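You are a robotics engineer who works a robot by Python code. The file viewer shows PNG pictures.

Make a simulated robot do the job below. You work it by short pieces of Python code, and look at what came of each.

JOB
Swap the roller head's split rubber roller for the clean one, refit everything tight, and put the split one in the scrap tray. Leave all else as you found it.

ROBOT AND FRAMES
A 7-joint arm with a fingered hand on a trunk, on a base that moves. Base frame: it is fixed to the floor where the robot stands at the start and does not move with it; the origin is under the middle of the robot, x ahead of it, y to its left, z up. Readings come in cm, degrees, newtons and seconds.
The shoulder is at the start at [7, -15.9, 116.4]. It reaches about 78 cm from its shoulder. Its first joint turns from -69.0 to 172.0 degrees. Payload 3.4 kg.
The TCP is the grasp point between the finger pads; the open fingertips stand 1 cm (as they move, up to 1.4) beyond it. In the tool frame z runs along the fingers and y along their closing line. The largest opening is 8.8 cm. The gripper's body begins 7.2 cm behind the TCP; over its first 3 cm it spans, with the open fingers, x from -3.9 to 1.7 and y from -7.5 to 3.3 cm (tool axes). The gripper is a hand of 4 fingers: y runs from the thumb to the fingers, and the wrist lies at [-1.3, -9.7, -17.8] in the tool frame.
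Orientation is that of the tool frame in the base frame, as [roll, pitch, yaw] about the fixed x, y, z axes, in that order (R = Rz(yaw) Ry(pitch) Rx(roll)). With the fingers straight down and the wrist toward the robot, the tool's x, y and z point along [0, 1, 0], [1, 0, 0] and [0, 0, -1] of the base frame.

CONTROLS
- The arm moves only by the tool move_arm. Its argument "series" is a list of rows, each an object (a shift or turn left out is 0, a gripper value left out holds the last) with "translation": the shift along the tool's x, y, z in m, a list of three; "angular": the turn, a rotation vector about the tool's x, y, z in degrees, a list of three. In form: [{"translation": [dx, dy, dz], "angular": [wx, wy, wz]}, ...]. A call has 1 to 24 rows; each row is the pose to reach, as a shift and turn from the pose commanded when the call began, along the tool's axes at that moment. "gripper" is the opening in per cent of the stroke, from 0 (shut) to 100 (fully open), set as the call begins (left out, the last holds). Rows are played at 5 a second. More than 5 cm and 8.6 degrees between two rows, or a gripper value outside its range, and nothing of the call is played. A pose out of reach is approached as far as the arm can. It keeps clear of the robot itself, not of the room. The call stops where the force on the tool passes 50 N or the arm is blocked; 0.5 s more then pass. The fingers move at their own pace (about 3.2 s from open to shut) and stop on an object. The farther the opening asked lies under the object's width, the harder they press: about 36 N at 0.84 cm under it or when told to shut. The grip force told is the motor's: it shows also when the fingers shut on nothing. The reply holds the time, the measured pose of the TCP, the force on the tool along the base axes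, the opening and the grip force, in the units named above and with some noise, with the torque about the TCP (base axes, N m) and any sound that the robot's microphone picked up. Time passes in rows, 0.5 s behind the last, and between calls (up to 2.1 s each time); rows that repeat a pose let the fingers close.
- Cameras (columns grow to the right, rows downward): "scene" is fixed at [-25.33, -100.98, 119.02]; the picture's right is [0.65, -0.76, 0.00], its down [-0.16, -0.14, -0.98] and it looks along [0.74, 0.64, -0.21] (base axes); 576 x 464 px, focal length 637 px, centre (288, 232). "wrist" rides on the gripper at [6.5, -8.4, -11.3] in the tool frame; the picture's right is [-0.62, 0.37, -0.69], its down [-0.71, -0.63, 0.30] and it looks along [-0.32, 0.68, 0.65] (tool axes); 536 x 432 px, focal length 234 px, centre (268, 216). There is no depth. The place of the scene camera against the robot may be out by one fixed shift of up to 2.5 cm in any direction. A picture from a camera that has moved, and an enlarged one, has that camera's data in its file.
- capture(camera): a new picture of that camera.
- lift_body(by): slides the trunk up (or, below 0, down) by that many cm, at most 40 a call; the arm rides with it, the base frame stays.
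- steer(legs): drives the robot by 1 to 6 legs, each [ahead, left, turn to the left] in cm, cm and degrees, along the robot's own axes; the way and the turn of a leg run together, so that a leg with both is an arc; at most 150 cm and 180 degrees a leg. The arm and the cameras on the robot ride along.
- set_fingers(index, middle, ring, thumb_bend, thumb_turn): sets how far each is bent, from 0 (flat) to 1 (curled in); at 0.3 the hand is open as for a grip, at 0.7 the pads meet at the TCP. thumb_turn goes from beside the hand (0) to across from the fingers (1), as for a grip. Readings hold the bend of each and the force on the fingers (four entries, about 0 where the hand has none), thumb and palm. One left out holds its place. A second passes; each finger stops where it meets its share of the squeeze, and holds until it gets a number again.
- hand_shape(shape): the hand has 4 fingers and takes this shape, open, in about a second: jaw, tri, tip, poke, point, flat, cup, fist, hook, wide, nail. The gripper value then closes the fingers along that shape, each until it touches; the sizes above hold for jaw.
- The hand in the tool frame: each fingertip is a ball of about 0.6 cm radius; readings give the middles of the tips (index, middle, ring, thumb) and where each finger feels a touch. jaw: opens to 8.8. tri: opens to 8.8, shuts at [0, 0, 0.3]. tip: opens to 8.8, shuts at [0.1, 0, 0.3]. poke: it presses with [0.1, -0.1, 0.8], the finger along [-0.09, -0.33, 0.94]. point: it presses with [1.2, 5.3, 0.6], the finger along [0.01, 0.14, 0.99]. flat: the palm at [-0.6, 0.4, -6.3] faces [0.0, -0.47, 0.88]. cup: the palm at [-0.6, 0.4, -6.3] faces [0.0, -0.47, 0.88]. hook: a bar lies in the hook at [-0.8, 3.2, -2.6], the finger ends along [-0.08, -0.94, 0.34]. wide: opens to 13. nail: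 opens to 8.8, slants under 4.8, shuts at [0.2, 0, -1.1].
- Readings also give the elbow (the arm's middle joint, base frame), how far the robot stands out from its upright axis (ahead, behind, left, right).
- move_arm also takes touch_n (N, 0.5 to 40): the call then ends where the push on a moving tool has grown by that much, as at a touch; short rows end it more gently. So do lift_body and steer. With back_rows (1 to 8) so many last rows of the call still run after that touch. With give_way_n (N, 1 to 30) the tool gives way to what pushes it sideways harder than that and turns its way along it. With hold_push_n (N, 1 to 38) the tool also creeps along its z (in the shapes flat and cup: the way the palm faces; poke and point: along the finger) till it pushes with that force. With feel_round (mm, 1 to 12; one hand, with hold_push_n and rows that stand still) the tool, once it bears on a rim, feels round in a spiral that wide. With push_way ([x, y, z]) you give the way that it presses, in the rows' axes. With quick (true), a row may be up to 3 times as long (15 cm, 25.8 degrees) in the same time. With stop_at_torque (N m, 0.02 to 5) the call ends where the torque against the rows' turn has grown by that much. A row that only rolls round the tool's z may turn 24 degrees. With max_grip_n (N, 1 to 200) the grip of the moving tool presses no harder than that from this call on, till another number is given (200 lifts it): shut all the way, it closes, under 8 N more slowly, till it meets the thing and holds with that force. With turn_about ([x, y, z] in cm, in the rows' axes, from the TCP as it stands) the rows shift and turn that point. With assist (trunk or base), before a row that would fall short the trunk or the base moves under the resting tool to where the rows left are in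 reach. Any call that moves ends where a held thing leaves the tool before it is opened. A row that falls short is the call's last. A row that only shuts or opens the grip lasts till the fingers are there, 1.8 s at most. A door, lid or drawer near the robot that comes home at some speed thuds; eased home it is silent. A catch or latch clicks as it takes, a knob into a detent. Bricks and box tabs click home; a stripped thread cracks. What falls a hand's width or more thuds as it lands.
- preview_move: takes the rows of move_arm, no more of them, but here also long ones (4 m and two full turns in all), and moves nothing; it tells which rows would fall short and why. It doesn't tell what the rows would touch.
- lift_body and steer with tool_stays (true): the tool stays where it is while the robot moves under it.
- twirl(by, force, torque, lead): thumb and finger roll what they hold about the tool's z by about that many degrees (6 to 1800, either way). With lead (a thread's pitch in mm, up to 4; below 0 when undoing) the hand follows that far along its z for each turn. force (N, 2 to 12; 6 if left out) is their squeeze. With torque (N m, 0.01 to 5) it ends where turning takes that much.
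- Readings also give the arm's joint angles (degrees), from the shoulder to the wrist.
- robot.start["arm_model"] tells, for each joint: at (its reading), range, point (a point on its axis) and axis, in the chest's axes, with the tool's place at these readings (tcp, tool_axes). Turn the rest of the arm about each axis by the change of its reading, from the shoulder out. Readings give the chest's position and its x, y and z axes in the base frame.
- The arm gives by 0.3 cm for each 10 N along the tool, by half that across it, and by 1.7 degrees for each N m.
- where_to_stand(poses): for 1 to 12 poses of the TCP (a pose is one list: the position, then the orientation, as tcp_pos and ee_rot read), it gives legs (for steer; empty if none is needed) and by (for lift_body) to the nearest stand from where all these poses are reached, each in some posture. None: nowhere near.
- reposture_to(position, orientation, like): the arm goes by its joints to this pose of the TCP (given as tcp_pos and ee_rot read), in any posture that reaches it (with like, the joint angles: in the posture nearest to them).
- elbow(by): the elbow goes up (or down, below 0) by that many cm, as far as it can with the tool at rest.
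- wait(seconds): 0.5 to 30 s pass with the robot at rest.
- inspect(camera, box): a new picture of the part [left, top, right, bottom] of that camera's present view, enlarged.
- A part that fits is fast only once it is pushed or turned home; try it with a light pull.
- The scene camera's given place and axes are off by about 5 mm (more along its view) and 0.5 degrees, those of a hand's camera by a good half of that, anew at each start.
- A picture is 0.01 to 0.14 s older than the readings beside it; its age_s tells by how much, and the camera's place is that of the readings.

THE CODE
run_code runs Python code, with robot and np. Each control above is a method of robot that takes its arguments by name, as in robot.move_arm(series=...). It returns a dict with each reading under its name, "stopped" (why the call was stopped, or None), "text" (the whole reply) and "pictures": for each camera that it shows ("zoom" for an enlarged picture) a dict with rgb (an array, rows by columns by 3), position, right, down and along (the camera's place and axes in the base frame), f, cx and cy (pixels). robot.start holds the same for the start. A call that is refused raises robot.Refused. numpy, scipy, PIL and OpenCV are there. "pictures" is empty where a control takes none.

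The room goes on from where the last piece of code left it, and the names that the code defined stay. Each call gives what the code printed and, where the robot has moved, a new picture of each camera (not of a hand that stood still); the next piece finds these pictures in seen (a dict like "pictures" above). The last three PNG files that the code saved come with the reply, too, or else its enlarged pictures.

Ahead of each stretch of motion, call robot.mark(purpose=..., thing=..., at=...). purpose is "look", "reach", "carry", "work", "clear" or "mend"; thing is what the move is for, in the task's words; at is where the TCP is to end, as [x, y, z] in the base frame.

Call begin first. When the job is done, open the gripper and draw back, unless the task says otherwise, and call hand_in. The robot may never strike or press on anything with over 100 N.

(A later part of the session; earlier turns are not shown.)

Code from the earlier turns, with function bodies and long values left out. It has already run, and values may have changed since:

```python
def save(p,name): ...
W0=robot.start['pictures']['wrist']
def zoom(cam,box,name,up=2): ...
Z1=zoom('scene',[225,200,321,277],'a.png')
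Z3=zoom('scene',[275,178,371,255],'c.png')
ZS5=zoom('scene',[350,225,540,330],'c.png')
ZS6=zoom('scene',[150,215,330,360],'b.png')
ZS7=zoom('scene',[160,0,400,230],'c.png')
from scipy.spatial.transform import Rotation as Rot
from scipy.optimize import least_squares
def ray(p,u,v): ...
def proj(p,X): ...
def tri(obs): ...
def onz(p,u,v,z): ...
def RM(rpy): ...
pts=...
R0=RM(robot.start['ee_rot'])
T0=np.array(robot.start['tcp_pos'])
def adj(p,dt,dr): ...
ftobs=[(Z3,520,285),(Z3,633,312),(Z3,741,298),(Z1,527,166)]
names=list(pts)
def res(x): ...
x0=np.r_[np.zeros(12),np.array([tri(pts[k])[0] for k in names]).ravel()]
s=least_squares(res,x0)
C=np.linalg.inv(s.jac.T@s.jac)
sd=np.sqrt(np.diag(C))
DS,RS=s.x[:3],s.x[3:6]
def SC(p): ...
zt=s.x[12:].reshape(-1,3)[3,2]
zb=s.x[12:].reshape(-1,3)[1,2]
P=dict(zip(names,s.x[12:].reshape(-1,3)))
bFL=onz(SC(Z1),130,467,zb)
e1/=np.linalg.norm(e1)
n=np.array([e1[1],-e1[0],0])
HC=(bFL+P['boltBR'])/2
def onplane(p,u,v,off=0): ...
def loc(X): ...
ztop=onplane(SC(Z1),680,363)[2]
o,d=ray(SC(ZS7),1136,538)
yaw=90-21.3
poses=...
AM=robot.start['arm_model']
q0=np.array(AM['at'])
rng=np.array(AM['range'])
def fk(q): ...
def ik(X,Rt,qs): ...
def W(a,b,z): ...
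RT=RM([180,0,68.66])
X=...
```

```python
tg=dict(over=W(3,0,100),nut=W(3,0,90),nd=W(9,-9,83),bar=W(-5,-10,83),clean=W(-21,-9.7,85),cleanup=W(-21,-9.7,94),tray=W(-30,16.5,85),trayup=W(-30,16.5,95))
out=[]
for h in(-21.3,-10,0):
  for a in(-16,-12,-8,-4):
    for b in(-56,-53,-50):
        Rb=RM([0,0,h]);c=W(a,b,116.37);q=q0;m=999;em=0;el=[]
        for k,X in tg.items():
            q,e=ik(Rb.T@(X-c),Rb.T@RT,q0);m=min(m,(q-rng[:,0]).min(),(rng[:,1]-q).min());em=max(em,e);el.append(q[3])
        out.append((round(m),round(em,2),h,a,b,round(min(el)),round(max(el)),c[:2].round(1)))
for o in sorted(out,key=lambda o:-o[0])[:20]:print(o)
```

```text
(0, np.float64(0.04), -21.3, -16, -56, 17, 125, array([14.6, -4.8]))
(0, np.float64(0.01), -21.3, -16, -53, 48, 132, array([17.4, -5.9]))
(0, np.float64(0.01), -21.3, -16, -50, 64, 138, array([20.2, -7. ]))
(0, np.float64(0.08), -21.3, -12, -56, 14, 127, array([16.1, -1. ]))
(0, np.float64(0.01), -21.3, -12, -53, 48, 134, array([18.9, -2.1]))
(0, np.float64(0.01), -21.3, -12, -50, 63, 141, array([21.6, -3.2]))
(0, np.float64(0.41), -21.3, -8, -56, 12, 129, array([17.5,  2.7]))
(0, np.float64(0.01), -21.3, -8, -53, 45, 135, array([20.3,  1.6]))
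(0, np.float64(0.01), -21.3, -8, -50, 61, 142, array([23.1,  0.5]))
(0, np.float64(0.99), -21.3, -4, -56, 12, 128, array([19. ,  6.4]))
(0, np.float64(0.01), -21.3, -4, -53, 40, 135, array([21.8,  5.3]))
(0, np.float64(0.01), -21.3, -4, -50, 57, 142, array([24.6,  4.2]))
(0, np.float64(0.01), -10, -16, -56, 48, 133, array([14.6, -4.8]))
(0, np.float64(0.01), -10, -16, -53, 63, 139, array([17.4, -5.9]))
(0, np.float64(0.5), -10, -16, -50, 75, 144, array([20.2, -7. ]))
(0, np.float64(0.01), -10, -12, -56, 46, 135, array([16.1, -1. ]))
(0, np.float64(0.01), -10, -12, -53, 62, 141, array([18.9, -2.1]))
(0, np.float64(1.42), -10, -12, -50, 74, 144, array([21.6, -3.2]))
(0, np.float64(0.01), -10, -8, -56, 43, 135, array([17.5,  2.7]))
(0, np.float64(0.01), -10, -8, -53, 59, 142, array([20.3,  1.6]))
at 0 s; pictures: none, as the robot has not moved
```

```python
def ik(X,Rt,qs):
    def f(q):
        p,R,_=fk(q);mg=np.minimum(q-rng[:,0],rng[:,1]-q)
        return np.r_[p-X,np.degrees(Rot.from_matrix(R@Rt.T).as_rotvec())*0.5,(q-qs)*0.0005,np.maximum(0,45-mg)*0.004]
    r=least_squares(f,qs,method='lm');return r.x,np.linalg.norm(r.fun[:6])
for h,a,b in[(-21.3,-16,-53),(-21.3,-12,-53),(0,-16,-57),(0,-20,-55),(-10,-18,-55)]:
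    Rb=RM([0,0,h]);c=W(a,b,116.37);print(h,a,b,c);q=q0;last=fk(q0)[0]
    for k,X in tg.items():
        Xl=Rb.T@(X-c)
        for t in np.linspace(0,1,6)[1:]:
            q,e=ik(last+(Xl-last)*t,Rb.T@RT,q)
        last=Xl
        print('  ',k,q.round(0),round(e,2),(Rb@fk(q)[2][3]+c).round(0))
```

```text
-21.3 -16 -53 [ 17.4   -5.86 116.37]
   over [101.  -6.  79.  73.  67.  75. -95.] 0.0 [ 46. -28. 121.]
   nut [ 83.  -6.  82.  70.  48.  75. -95.] 0.0 [ 46. -27. 113.]
   nd [ 69. -17.  81.  69.  35.  81. -85.] 0.0 [ 45. -22. 107.]
   bar [ 83.   9.  67. 104.  39.  78. -70.] 0.0 [ 43. -35. 112.]
   clean [100.  37.  51. 125.  34.  65. -70.] 0.0 [ 35. -46. 119.]
   cleanup [115.  41.  55. 132.  51.  66. -78.] 0.0 [ 32. -46. 124.]
   tray [  89.   21.   57.   48.   87.   33. -139.] 0.0 [ 41. -40. 114.]
   trayup [ 101.   25.   59.   57.   90.   42. -141.] 0.0 [ 39. -42. 120.]
-21.3 -12 -53 [ 18.86  -2.13 116.37]
   over [ 103.    2.   77.   83. -113.  -74.   86.] 0.0 [ 46. -28. 122.]
   nut [  91.    1.   73.   80. -125.  -70.   91.] 0.0 [ 47. -27. 116.]
   nd [  84.  -12.   66.   80. -130.  -74.  108.] 0.0 [ 47. -21. 113.]
   bar [  97.   10.   54.  110. -136.  -68.  120.] 0.0 [ 45. -32. 118.]
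   clean [ 110.   39.   38.  128. -148.  -57.  114.] 0.0 [ 34. -43. 122.]
   cleanup [ 126.   45.   41.  134. -130.  -58.  102.] 0.0 [ 30. -43. 127.]
   tray [ 90.  23.  52.  47. -83. -29.  33.] 0.0 [ 41. -37. 115.]
   trayup [103.  28.  53.  57. -82. -38.  32.] 0.0 [ 39. -39. 121.]
0 -16 -57 [ 13.67  -4.4  116.37]
   over [ 110.   21.   64.   85. -107.  -71.   90.] 0.0 [ 46. -27. 125.]
   nut [  97.   20.   64.   82. -120.  -67.   97.] 0.0 [ 48. -27. 118.]
   nd [  89.    6.   62.   82. -126.  -71.  113.] 0.0 [ 49. -20. 115.]
   bar [ 107.   21.   39.  112. -131.  -61.  131.] 0.0 [ 47. -28. 122.]
   clean [ 120.   58.   24.  130. -149.  -58.  117.] 0.0 [ 36. -43. 122.]
   cleanup [ 127.   74.   40.  137. -133.  -71.   93.] 0.0 [ 30. -46. 120.]
   tray [ 96.  45.  43.  55. -85. -26.  41.] 0.0 [ 42. -39. 117.]
   trayup [111.  50.  43.  63. -86. -38.  38.] 0.0 [ 40. -40. 121.]
0 -20 -55 [ 14.08  -8.86 116.37]
   over [ 127.  -57.  -38.   81. -122.   38.  195.] 0.01 [ 36.  -2. 125.]
   nut [ 105.  -59.  -51.   78. -113.   30.  195.] 0.01 [ 37.  -2. 119.]
   nd [  45.  -71. -120.   74. -100.   40.  212.] 0.01 [ 30.   1. 109.]
   bar [102.  17.  46. 109.  51.  68. -50.] 0.0 [ 48. -31. 120.]
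   clean [118.  45.  26. 131.  34.  62. -52.] 0.0 [ 40. -44. 124.]
   cleanup [126.  61.  40. 138.  49.  72. -74.] 0.0 [ 35. -48. 124.]
   tray [  98.   46.   44.   64.   79.   30. -122.] 0.0 [ 42. -43. 117.]
   trayup [ 115.   49.   40.   72.   87.   39. -129.] 0.0 [ 40. -44. 123.]
-10 -18 -55 [ 14.81  -7.   116.37]
   over [ 104.    4.   73.   75. -110.  -74.   87.] 0.0 [ 46. -28. 122.]
   nut [  90.    3.   73.   72. -123.  -71.   91.] 0.0 [ 47. -27. 116.]
   nd [  83.  -10.   67.   70. -127.  -73.  106.] 0.0 [ 47. -21. 112.]
   bar [  97.   11.   53.  105. -131.  -69.  123.] 0.0 [ 46. -32. 118.]
   clean [ 116.   34.   30.  127. -144.  -57.  127.] 0.0 [ 39. -42. 125.]
   cleanup [ 127.   46.   40.  134. -128.  -63.  108.] 0.0 [ 33. -45. 127.]
   tray [ 95.  30.  42.  54. -86. -27.  47.] 0.0 [ 42. -40. 117.]
   trayup [108.  35.  44.  62. -84. -37.  43.] 0.0 [ 40. -42. 122.]
at 0 s; pictures: none, as the robot has not moved
```

```python
LOG=[]
def show(r,keys=('t','tcp_pos','ee_rot','contact_force','torque','finger_gap','finger_force','finger forces','stopped')):
    global LAST
    LAST=r;LOG.append(r);print(r['text'] if keys is None else {k:r.get(k) for k in keys})
    return r
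robot.mark(purpose='reach',thing='blue thumb nut of the roller head',at=[73.7,-7.5,90.3])
r=show(robot.steer(legs=[[15,-4,0]]),None)
```

```text
t: 1.8
tcp_pos: [47.8, -55.88, 103.49]
ee_rot: [-179.8, -0.1, 90.1]
contact_force: [0.1, 0.0, 0.1]
torque: [0.02, 0.02, 0.01]
finger_gap: 8.75
finger_force: 0.0
shape: jaw
bend: [0.3, 0.3, 0.3, 0.3, 0.97]
finger forces: [0.1, 0.0, 0.1, 0.0, 0.0, 0.1]
fingertips: [[0.42, 4.88, 0.22], [-0.86, 5.03, 0.31], [-2.34, 5.05, -0.04], [-0.03, -5.05, 0.09]]
joint angles: [155.9, 23.7, -67.0, 101.1, -114.5, 53.3, 69.0]
elbow: [33.08, -33.64, 138.18]
trunk travel left (down, up): [-78.7, 5.3]
robot x, y, heading: [15.33, -3.93, -0.0]
stands out: [39.2, 25.8, 25.2, 58.3]
chest position: [15.16, -4.22, 116.52]
chest axes: [[1.0, -0.0003, -0.001], [0.0003, 1.0, 0.0021], [0.001, -0.0021, 1.0]]
at 2 s; pictures: scene, wrist
```

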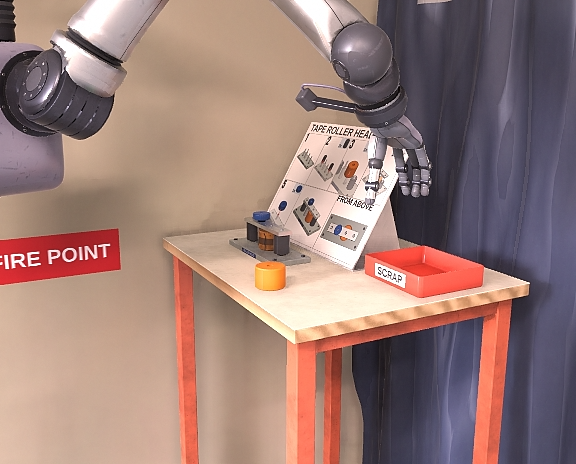

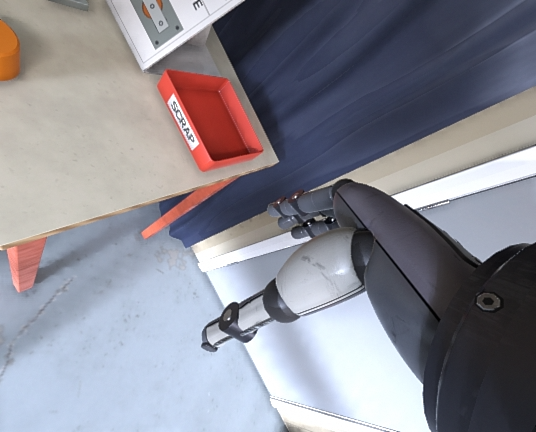

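```python
R1=LAST
Z8=zoom('scene',[222,198,318,275],'a.png')
Z9=zoom('scene',[280,125,376,202],'b.png')
Z10=zoom('scene',[350,140,446,217],'c.png')
ZW3=zoom('wrist',[120,40,300,185],'d.png')
save(Z8,'a.png');save(Z9,'b.png');save(Z10,'c.png')
```

```text
at 2 s; pictures: a.png, b.png, c.png
```

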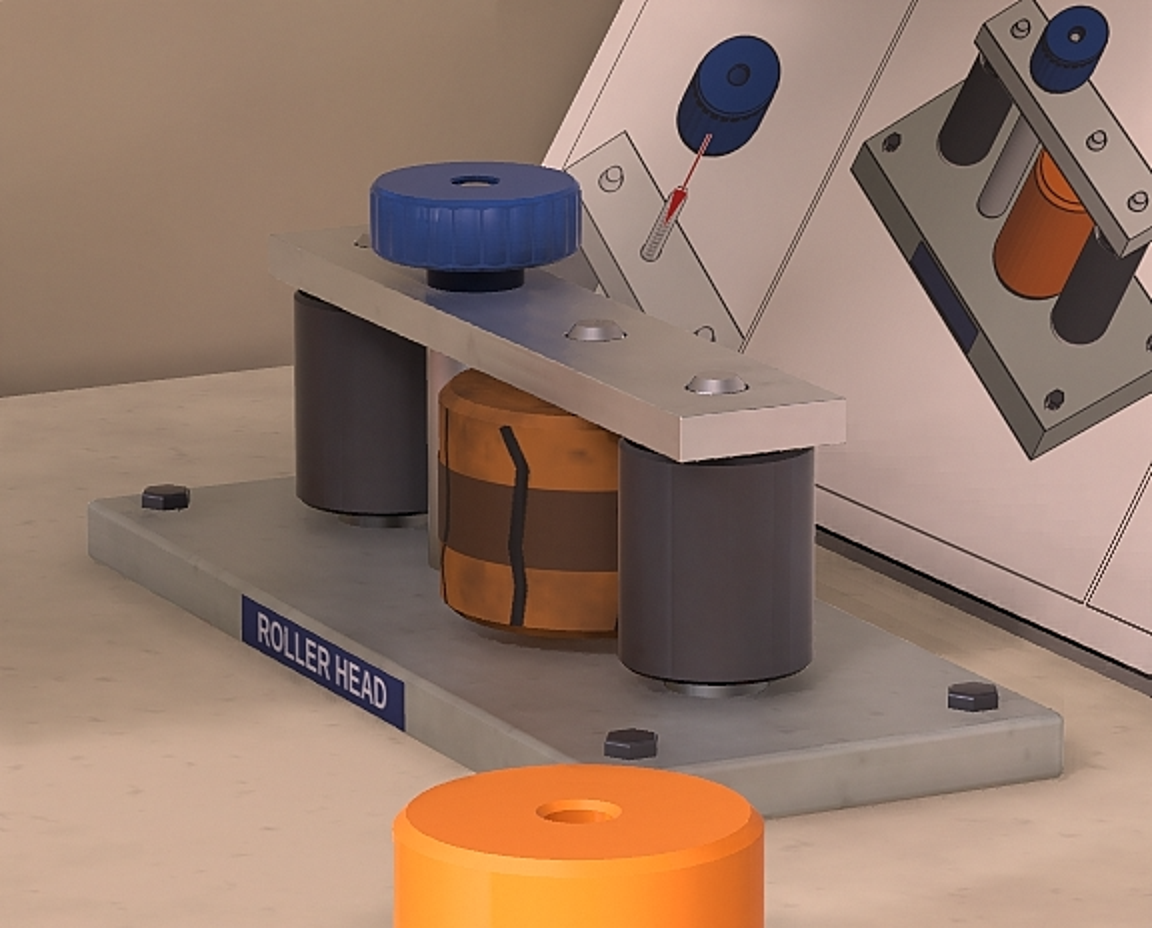

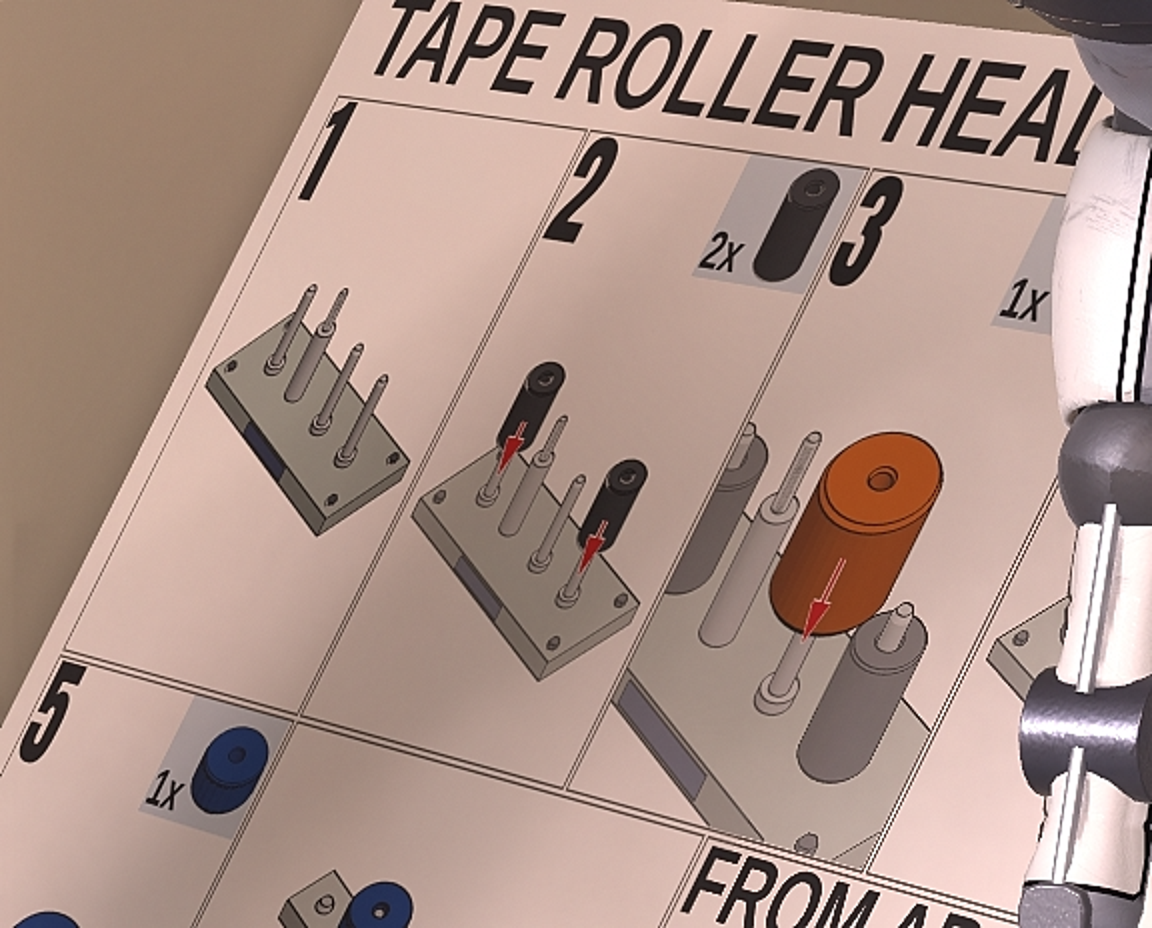

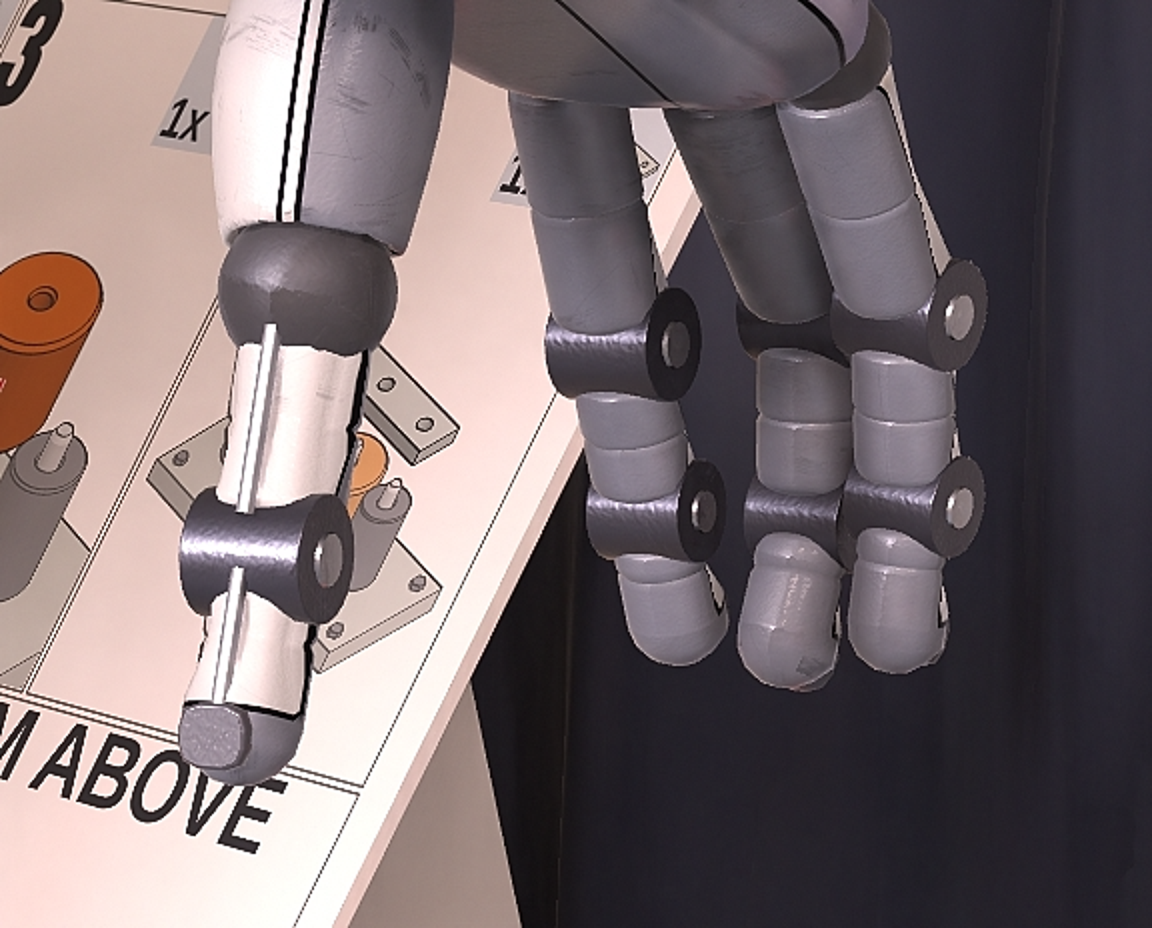

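View /workdir/runs/start0/d.png

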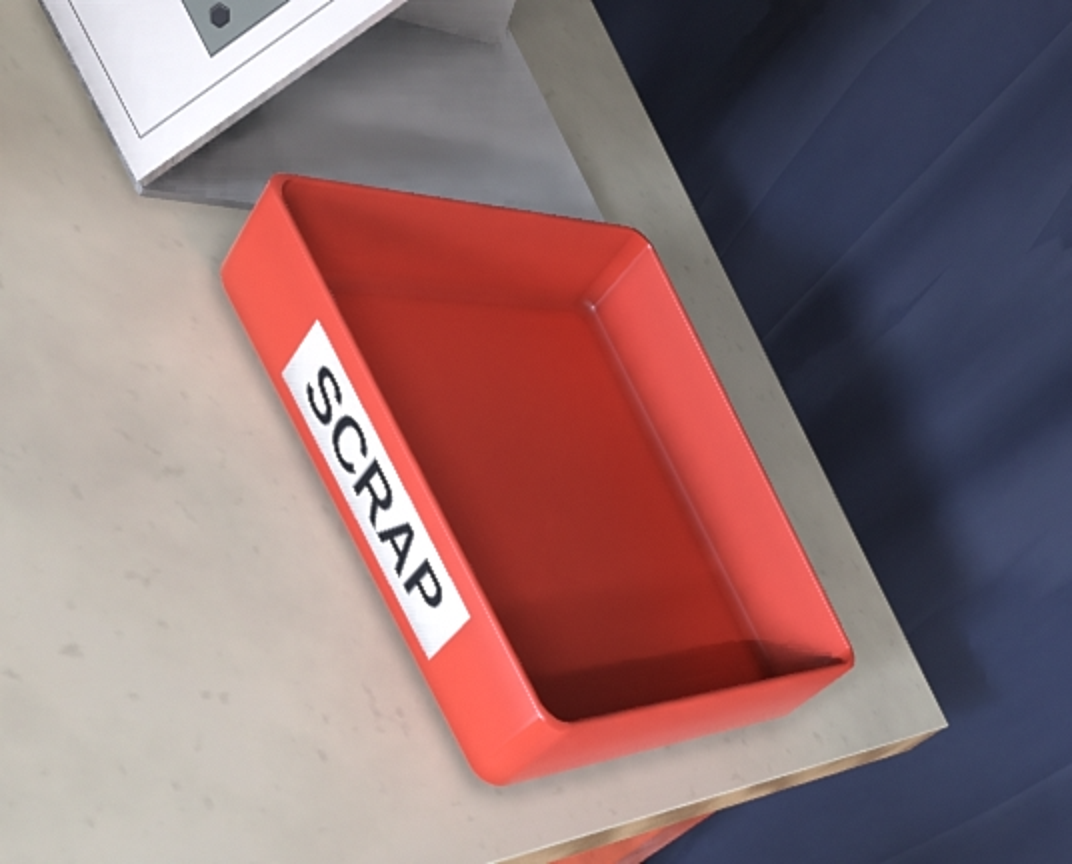

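```python
from scipy.spatial.transform import Slerp
CMD={'p':np.array(LAST['tcp_pos']),'R':RM(LAST['ee_rot'])}
def smooth_path(pts_,rad=3.0):
    pts_=[np.array(p,float) for p in pts_];out=[pts_[0]]
    for i in range(1,len(pts_)-1):
        a,b,c=pts_[i-1:i+2];la,lc=np.linalg.norm(b-a),np.linalg.norm(c-b)
        ra=min(rad,la*(0.5 if i>1 else 0.9));rc=min(rad*2,lc*(0.5 if i<len(pts_)-2 else 0.9))
        if lc<la: ra=min(rad*2,la*0.5);rc=min(rad,rc)
        s_,e_=b+(a-b)/la*ra,b+(c-b)/lc*rc
        for t in np.linspace(0,1,12): out.append((1-t)**2*s_+2*t*(1-t)*b+t*t*e_)
    out.append(pts_[-1]);return np.array(out)
def mkrows(wps,R=None,step=3.5,nrows=None,rad=3.0,ease=True):
    p0,Ra=CMD['p'],CMD['R'];R=Ra if R is None else R
    pa=smooth_path([p0]+list(wps),rad);sl=np.r_[0,np.cumsum(np.linalg.norm(np.diff(pa,axis=0),axis=1))];L=sl[-1]
    rv=Rot.from_matrix(Ra.T@R).as_rotvec();ang=np.degrees(np.linalg.norm(rv))
    N=nrows or int(min(24,max(1,np.ceil(max(L/step,ang/6.5)*(1.3 if ease else 1)))))
    t=np.arange(1,N+1)/N
    if ease and N>2:
        k=0.22;v=1/(1-k);u=np.where(t<k,v*t*t/(2*k),np.where(t>1-k,1-v*(1-t)**2/(2*k),v*(t-k/2)))
    else: u=t
    rows=[]
    for ui in u:
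        X=np.array([np.interp(ui*L,sl,pa[:,j]) for j in range(3)])
        rows.append({'translation':[float(x) for x in Ra.T@(X-p0)/100],'angular':[float(x) for x in np.degrees(rv)*ui]})
    return rows,pa[-1],R
def go(wps,R=None,step=3.5,nrows=None,rad=3.0,hold=0,ease=True,keys=None,**kw):
    rows,pe,Re=mkrows(wps,R,step,nrows,rad,ease);rows+= [rows[-1]]*hold
    r=robot.move_arm(series=rows,**kw)
    if r['stopped'] or 'hold_push_n' in kw or 'give_way_n' in kw:
        CMD['p']=np.array(r['tcp_pos']);CMD['R']=Re if np.degrees(Rot.from_matrix(Re.T@RM(r['ee_rot'])).magnitude())<0.6 else RM(r['ee_rot'])
    else: CMD['p']=pe;CMD['R']=Re
    show(r,keys);print('cmd',CMD['p'],'loc',loc(np.array(r['tcp_pos'])));return r
tgt=W(3,0,95.5)
rows,_,_=mkrows([W(3,0,101),tgt],RT,step=4.3)
print(len(rows),robot.preview_move(series=rows)['text'])
```

```text
18 every row is in reach
fingertips at the last pose, as now bent (base frame): [[78.4, -8.8, 95.5], [78.0, -10.1, 95.4], [77.5, -11.4, 95.7], [69.0, -5.6, 95.6]]
at 2 s; pictures: scene, wrist
```

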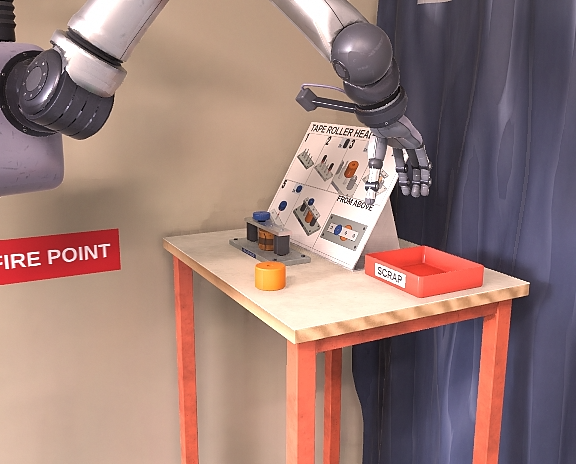

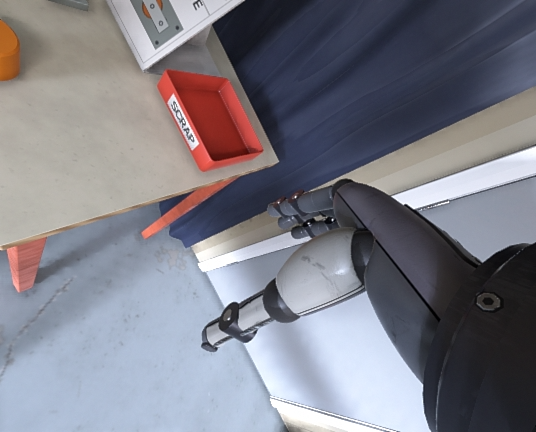

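```python
robot.mark(purpose='reach',thing='blue thumb nut of the roller head',at=[73.7,-7.5,90.3])
r=robot.hand_shape(shape='tip')
r=go([W(2,0,100.5),tgt],RT,step=4.3,gripper=65)
```

```text
t: 8.1
tcp_pos: [73.62, -7.41, 95.64]
ee_rot: [179.9, -0.2, 68.7]
contact_force: [-0.5, -0.3, -0.8]
torque: [-0.01, 0.02, -0.02]
finger_gap: 5.87
finger_force: 0.1
shape: tip
bend: [0.44, 0.93, 0.95, 0.43, 1.0]
finger forces: [0.0, 0.1, 0.1, 0.0, 0.0, 0.1]
fingertips: [[0.0, 3.39, 0.27], [-0.73, -0.24, -4.04], [-2.11, -0.58, -4.67], [-0.02, -3.51, 0.27]]
joint angles: [133.6, -12.9, 14.5, 89.5, -65.0, -27.3, 95.6]
elbow: [43.4, -12.93, 132.96]
joints allow a turn about the tool's z of: [80.0, -130.0]
trunk travel left (down, up): [-78.7, 5.3]
robot x, y, heading: [15.34, -3.94, -0.0]
stands out: [63.4, 25.8, 25.2, 25.2]
chest position: [15.01, -4.13, 116.29]
chest axes: [[1.0, -0.0004, -0.0008], [0.0004, 1.0, 0.0004], [0.0008, -0.0004, 1.0]]
cmd [73.68 -7.45 95.5 ] loc [ 3.02 -0.07 95.64]
at 8 s; pictures: scene, wrist
```

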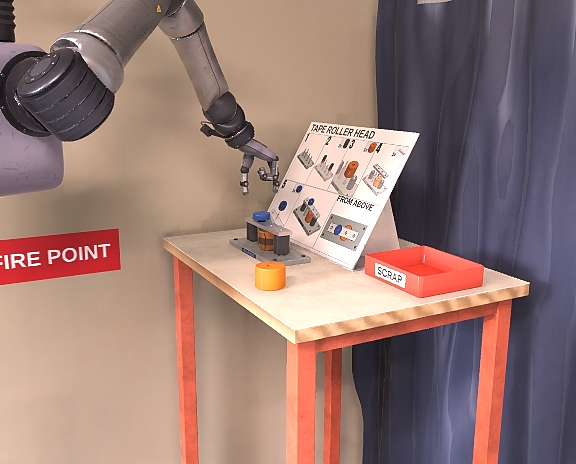

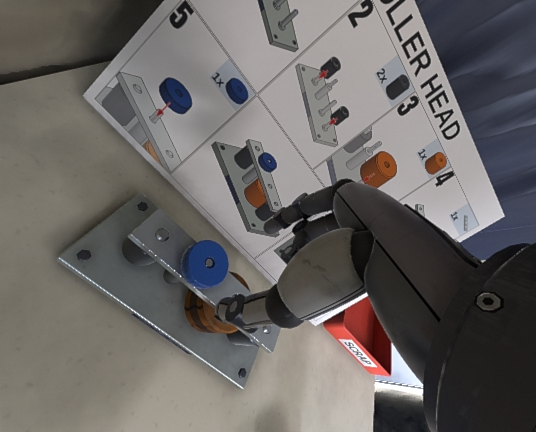

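```python
R2=LAST
ZW4=zoom('wrist',[45,185,305,395],'a.png')
ZW5=zoom('wrist',[140,205,290,326],'b.png')
Z11=zoom('scene',[215,160,311,237],'c.png')
```

```text
at 8 s; pictures: a.png, b.png, c.png
```

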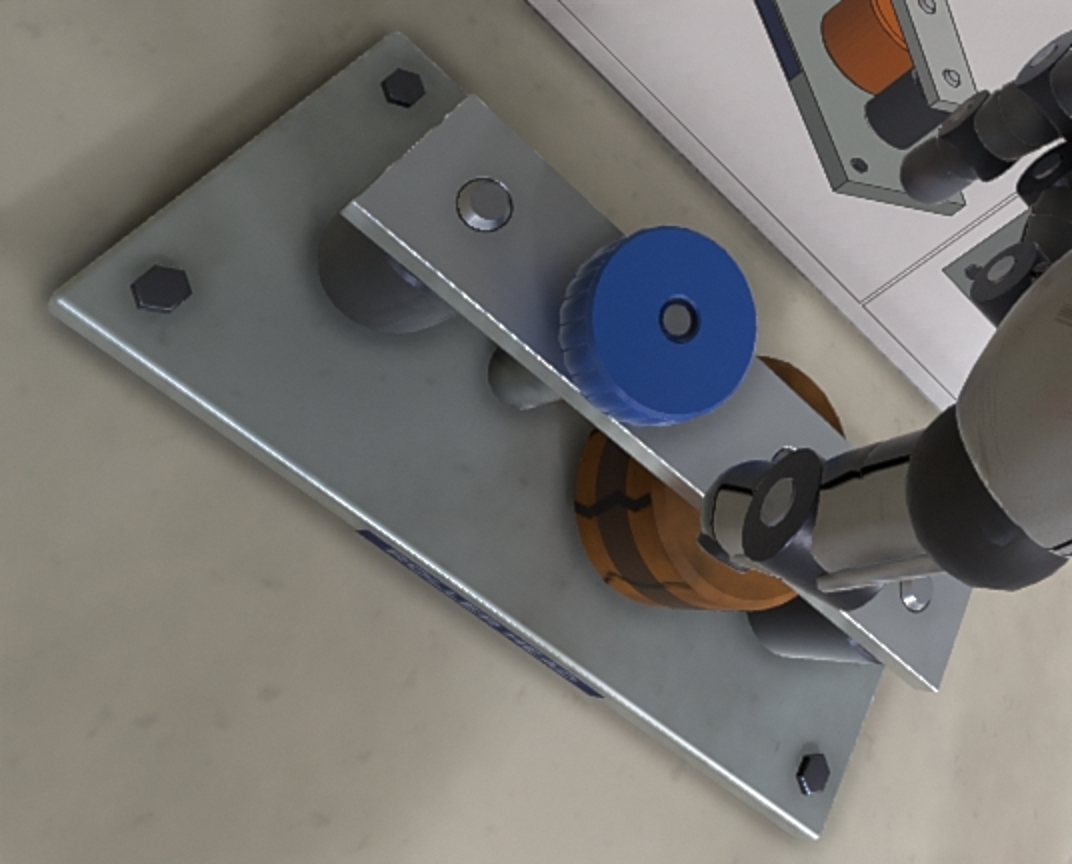

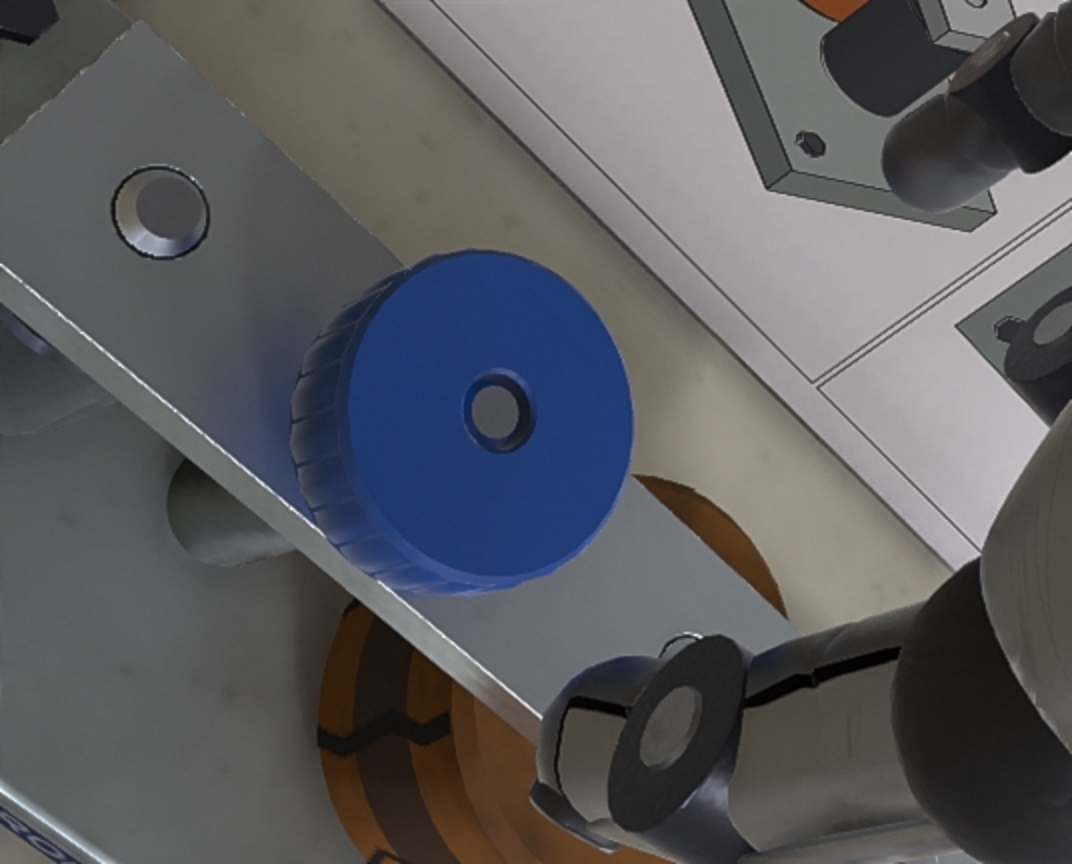

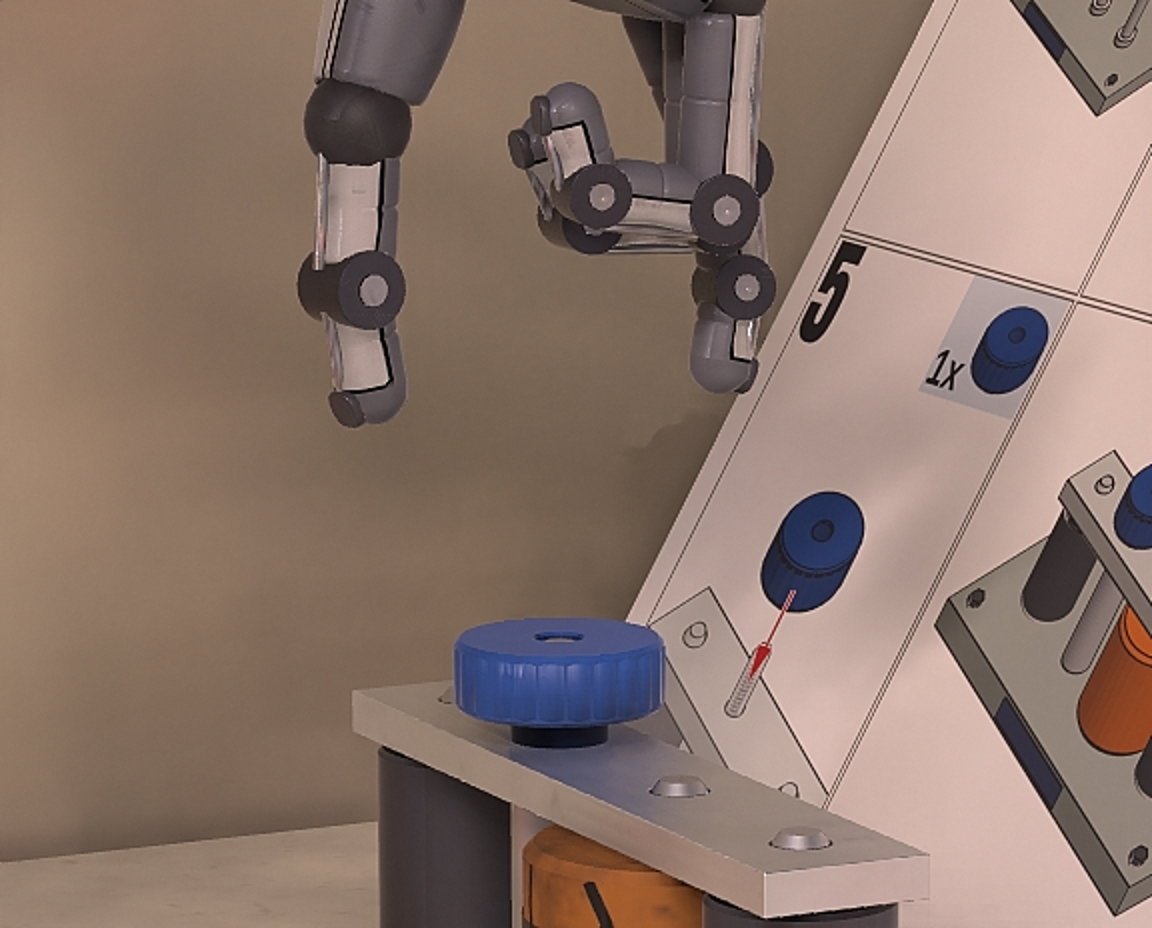

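```python
for z in(ZW4,ZW5,seen['wrist']):print({k:v for k,v in z.items() if k!='rgb'})
def camtool(p,r):
    R=RM(r['ee_rot']);return R.T@(p['position']-np.array(r['tcp_pos'])),R.T@np.array([p['right'],p['down'],p['along']]).T
np.set_printoptions(precision=3)
for p,r in((W0,robot.start),(ZW3,R1),(ZW4,R2)):print(*camtool(p,r))
ST={0:robot.start,1:R1,2:R2}
# (name, picture, station or None for scene, u, v, sigma px)
OBS=[]
def ob(nm,p,st,u,v,sg=2): OBS.append((nm,{k:p[k] for k in p if k!='rgb'},st,u,v,sg))
for k,((a,u,v),(b,u2,v2)) in pts.items(): ob(k,a,0,u,v,2.5);ob(k,b,None,u2,v2,2)
for k,u,v in[('lab1',318,320),('lab2',470,617),('lab3',430,659),('lab4',282,373),('tabBR',947,725),('card',139,187)]:ob(k,ZW3,1,u,v,2.5)
for k,u,v in[('boltFL',164,287),('boltFR',816,774),('boltBL',405,87),('barFL',353,202),('barFR',939,690),('barBL',474,95),('pinR',919,595)]:ob(k,ZW4,2,u,v,1.5)
for k,u,v in[('nut',500,410),('holeL',160,212),('pinL',168,208)]:ob(k,ZW5,2,u,v,1.5)
for k,u,v in[('boltFL',166,491),('barFR',680,417),('barBR',846,399),('nut',475,181),('pinR',716,376),('holeR',716,386),('pinM',595,324)]:ob(k,Z8,None,u,v,1.5)
ob('barFL',Z11,None,353,691,1.5)
FT=[]
def ft(i,p,st,u,v,sg,wr): FT.append((i,{k:p[k] for k in p if k!='rgb'},st,u,v,sg,wr))
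for i,(p,u,v) in enumerate(ftobs): ft(i,p,0,u,v,6,False)
for i,(u,v) in enumerate([(674,613),(789,639),(898,623),(249,729)]): ft(i,Z10,1,u,v,6,False)
ft(0,Z11,2,722,361,3,False);ft(3,Z11,2,373,390,3,False);ft(0,ZW5,2,930,162,4,True)
def wadj(p,st,dw,rw,dp,dr):
    r=ST[st];R=RM(r['ee_rot']);T=np.array(r['tcp_pos']);q=adj(p,R@dw,R@rw)
    Q=Rot.from_rotvec(np.radians(dr)).as_matrix()
    return adj(q,T+dp+Q@(q['position']-T)-q['position'],dr)
SAMEZ=[('tabFR','tabBR'),('boltFR','boltBR'),('boltFR','boltFL'),('boltFL','boltBL'),('lab1','lab2'),('barFL','barFR'),('barFL','barBL'),('barFR','barBR'),('barFL','holeL'),('barFL','holeR'),('pinR','pinL'),('pinR','pinM')]
PT=dict(P);PT.update(boltFL=bFL,boltBL=W(10,3,84),barFL=W(8,-1.6,89),barBL=W(8,1.6,89),barFR=W(-8,-1.6,89),barBR=W(-8,1.6,89),nut=W(3,0,90.7),pinR=W(-6.7,0,89),holeR=W(-6.7,0,89),pinM=W(-2,0,89),pinL=W(6.7,0,89),holeL=W(6.7,0,89))
EXTRA=[]
def BA(verbose=True):
    global DS,RS,DW,RW,SP,PT
    nms=sorted({o[0] for o in OBS});sts=sorted(ST);ns=len(sts)
    def unpack(x): return x[0:3],x[3:6],x[6:9],x[9:12],dict(zip(sts,x[12:12+6*ns].reshape(-1,6))),dict(zip(nms,x[12+6*ns:].reshape(-1,3)))
    def res(x,lab=None):
        ds,rs,dw,rw,sp,Q=unpack(x);r=[ds/1.5,rs/0.35,dw/0.2,rw/0.2]
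        for st in sts: r+=[sp[st][:3]/0.04,sp[st][3:]/0.08]
        for nm,p,st,u,v,sg in OBS:
            c=adj(p,ds,rs) if st is None else wadj(p,st,dw,rw,sp[st][:3],sp[st][3:])
            r.append((proj(c,Q[nm])-[u,v])/sg)
            if lab is not None and np.abs(r[-1]).max()>1.5: lab.append((nm,st,r[-1]*sg))
        for i,p,st,u,v,sg,wr in FT:
            c=wadj(p,st,dw,rw,sp[st][:3],sp[st][3:]) if wr else adj(p,ds,rs)
            X=np.array(ST[st]['tcp_pos'])+sp[st][:3]+Rot.from_rotvec(np.radians(sp[st][3:])).as_matrix()@RM(ST[st]['ee_rot'])@ST[st]['fingertips'][i]
            r.append((proj(c,X)-[u,v])/sg)
            if lab is not None and np.abs(r[-1]).max()>1.5: lab.append(('ft',i,st,wr,r[-1]*sg))
        r.append(np.array([(Q[a][2]-Q[b][2])/0.015 for a,b in SAMEZ]))
        for f in EXTRA: r.append(np.atleast_1d(f(Q)))
        return np.concatenate(r)
    x0=np.r_[DS,RS,np.zeros(6+6*ns),np.array([PT[k] for k in nms]).ravel()]
    s=least_squares(res,x0,method='lm');DS,RS,DW,RW,SP,Q=unpack(s.x);PT.update(Q)
    sd=np.sqrt(np.diag(np.linalg.pinv(s.jac.T@s.jac)));lab=[];res(s.x,lab)
    print('cost',s.cost,'cal',s.x[:12],'\nsd',sd[:12]);print(lab)
    if verbose:
        for k,e in zip(nms,sd[12+6*ns:].reshape(-1,3)):print(k,Q[k],loc(Q[k]),e)
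def WC(p,st): return wadj(p,st,DW,RW,*((SP[st][:3],SP[st][3:]) if st in SP else (np.zeros(3),np.zeros(3))))
BA();print(SP)
```

```text
{'position': array([ 68.11,   1.72, 106.96]), 'right': array([ 0.12, -0.71,  0.69]), 'down': array([-0.85, -0.44, -0.31]), 'along': array([ 0.52, -0.55, -0.65]), 'f': 964.6, 'cx': 918.6, 'cy': 127.6, 'age_s': 0.051}
{'position': array([ 68.11,   1.72, 106.96]), 'right': array([ 0.12, -0.71,  0.69]), 'down': array([-0.85, -0.44, -0.31]), 'along': array([ 0.52, -0.55, -0.65]), 'f': 1674.2, 'cx': 914.4, 'cy': 78.6, 'age_s': 0.051}
{'position': array([ 68.11,   1.72, 106.96]), 'right': array([ 0.12, -0.71,  0.69]), 'down': array([-0.85, -0.44, -0.31]), 'along': array([ 0.52, -0.55, -0.65]), 'f': 234.5, 'cx': 268.0, 'cy': 216.0, 'age_s': 0.051}
[  6.445  -8.749 -11.455] [[-0.622 -0.712 -0.326]
 [ 0.365 -0.632  0.684]
 [-0.693  0.306  0.652]]
[  6.445  -8.559 -11.449] [[-0.621 -0.713 -0.325]
 [ 0.366 -0.631  0.684]
 [-0.693  0.306  0.653]]
[  6.544  -8.43  -11.312] [[-0.62  -0.715 -0.325]
 [ 0.369 -0.63   0.683]
 [-0.693  0.303  0.654]]
cost 20.903234592243503 cal [-0.135 -0.065 -1.022 -0.584  0.428  0.061  0.036  0.066 -0.316  0.14   0.016  0.056] 
sd [0.24  0.158 0.114 0.07  0.083 0.064 0.065 0.055 0.071 0.114 0.111 0.09 ]
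[('pinR', 2, array([ 3.023, -1.752]))]
barBL [77.773 -2.256 88.509] [ 9.331  1.921 88.509] [0.073 0.067 0.053]
barBR [ 71.6   -18.171  88.509] [-7.739  1.964 88.509] [0.14  0.115 0.052]
barFL [74.822 -1.097 88.509] [ 9.337 -1.249 88.509] [0.066 0.066 0.051]
barFR [ 68.765 -16.924  88.509] [-7.609 -1.131 88.509] [0.072 0.062 0.05 ]
boltBL [79.743 -1.8   83.485] [10.472  3.59  83.485] [0.08  0.072 0.057]
boltBR [ 72.728 -20.109  83.484] [-9.134  3.72  83.484] [0.114 0.082 0.055]
boltFL [73.634  0.557 83.485] [10.445 -2.957 83.485] [0.07  0.071 0.055]
boltFR [ 66.593 -17.721  83.484] [-9.143 -2.863 83.484] [0.08  0.066 0.054]
card [ 73.613 -31.987  82.488] [-19.875   8.868  82.488] [0.187 0.11  0.12 ]
hole [ 56.242 -26.029  85.997] [-20.648  -9.48   85.997] [0.108 0.09  0.07 ]
holeL [75.709 -3.22  88.509] [ 7.682  0.349 88.509] [0.065 0.062 0.053]
holeR [ 70.869 -15.846  88.509] [-5.84   0.436 88.509] [0.138 0.118 0.053]
lab1 [ 72.508 -37.945  85.292] [-25.826  10.007  85.292] [0.147 0.082 0.087]
lab2 [ 69.273 -46.359  85.292] [-34.841  10.056  85.292] [0.135 0.07  0.087]
lab3 [ 69.269 -46.358  82.936] [-34.841  10.052  82.936] [0.147 0.074 0.106]
lab4 [ 72.522 -37.948  82.896] [-25.824  10.021  82.896] [0.171 0.091 0.113]
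nut [74.282 -6.966 90.42 ] [ 3.674  0.384 90.42 ] [0.06  0.057 0.054]
pinL [75.713 -3.235 88.695] [ 7.669  0.359 88.695] [0.065 0.061 0.053]
pinM [ 72.522 -11.513  88.695] [-1.202  0.4   88.695] [0.15  0.135 0.053]
pinR [ 70.725 -15.925  88.695] [-5.965  0.332 88.695] [0.069 0.061 0.051]
tabBR [ 90.023 -60.749  81.935] [-40.691  34.62   81.935] [0.23  0.095 0.09 ]
tabFR [ 43.328 -42.865  81.934] [-41.029 -15.381  81.934] [0.088 0.08  0.089]
{0: array([-0.003,  0.032,  0.012,  0.035, -0.03 ,  0.03 ]), 1: array([ 0.008, -0.032, -0.016, -0.026,  0.006, -0.023]), 2: array([-0.005, -0.   ,  0.004,  0.007,  0.02 ,  0.005])}
at 8 s; pictures: none, as the robot has not moved
```

```python
print(robot.capture(camera='scene').keys())
CMD['p']=np.array(R2['tcp_pos'])
tgt=np.array([74.27,-6.98,90.05])
robot.mark(purpose='reach',thing='blue thumb nut of the roller head',at=list(tgt))
r=go([[74.27,-6.98,92.5],tgt],step=1.6);R3=r;ST[3]=r
ZW6=zoom('wrist',[10,120,330,378],'a.png')
ZW7=zoom('wrist',[185,195,305,292],'b.png')
Z12=zoom('scene',[215,180,311,257],'c.png')
print(camtool(ZW6,r))
```

```text
dict_keys(['stopped', 'text', 'taken', 'pictures'])
t: 9.7
tcp_pos: [74.28, -6.97, 90.17]
ee_rot: [179.9, -0.2, 68.7]
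contact_force: [0.3, 0.0, -0.1]
torque: [-0.02, -0.02, 0.01]
finger_gap: 5.87
finger_force: 0.1
shape: tip
bend: [0.44, 0.93, 0.95, 0.43, 1.0]
finger forces: [0.0, 0.1, 0.0, 0.0, 0.0, 0.1]
fingertips: [[0.0, 3.39, 0.27], [-0.73, -0.24, -4.04], [-2.11, -0.58, -4.67], [-0.02, -3.51, 0.27]]
joint angles: [123.3, -11.9, 15.6, 84.7, -78.7, -28.8, 106.9]
elbow: [46.46, -13.51, 129.0]
joints allow a turn about the tool's z of: [70.0, -130.0]
trunk travel left (down, up): [-78.7, 5.3]
robot x, y, heading: [15.34, -3.94, -0.0]
stands out: [64.1, 25.8, 25.2, 25.2]
chest position: [15.0, -3.99, 116.49]
chest axes: [[1.0, -0.0003, -0.0009], [0.0003, 1.0, 0.0005], [0.0009, -0.0005, 1.0]]
cmd [74.27 -6.98 90.05] loc [ 3.669  0.383 90.17 ]
(array([  6.566,  -8.374, -11.382]), array([[-0.619, -0.715, -0.325],
       [ 0.369, -0.63 ,  0.684],
       [-0.693,  0.304,  0.654]]))
at 10 s; pictures: scene, wrist, a.png, b.png, c.png
```

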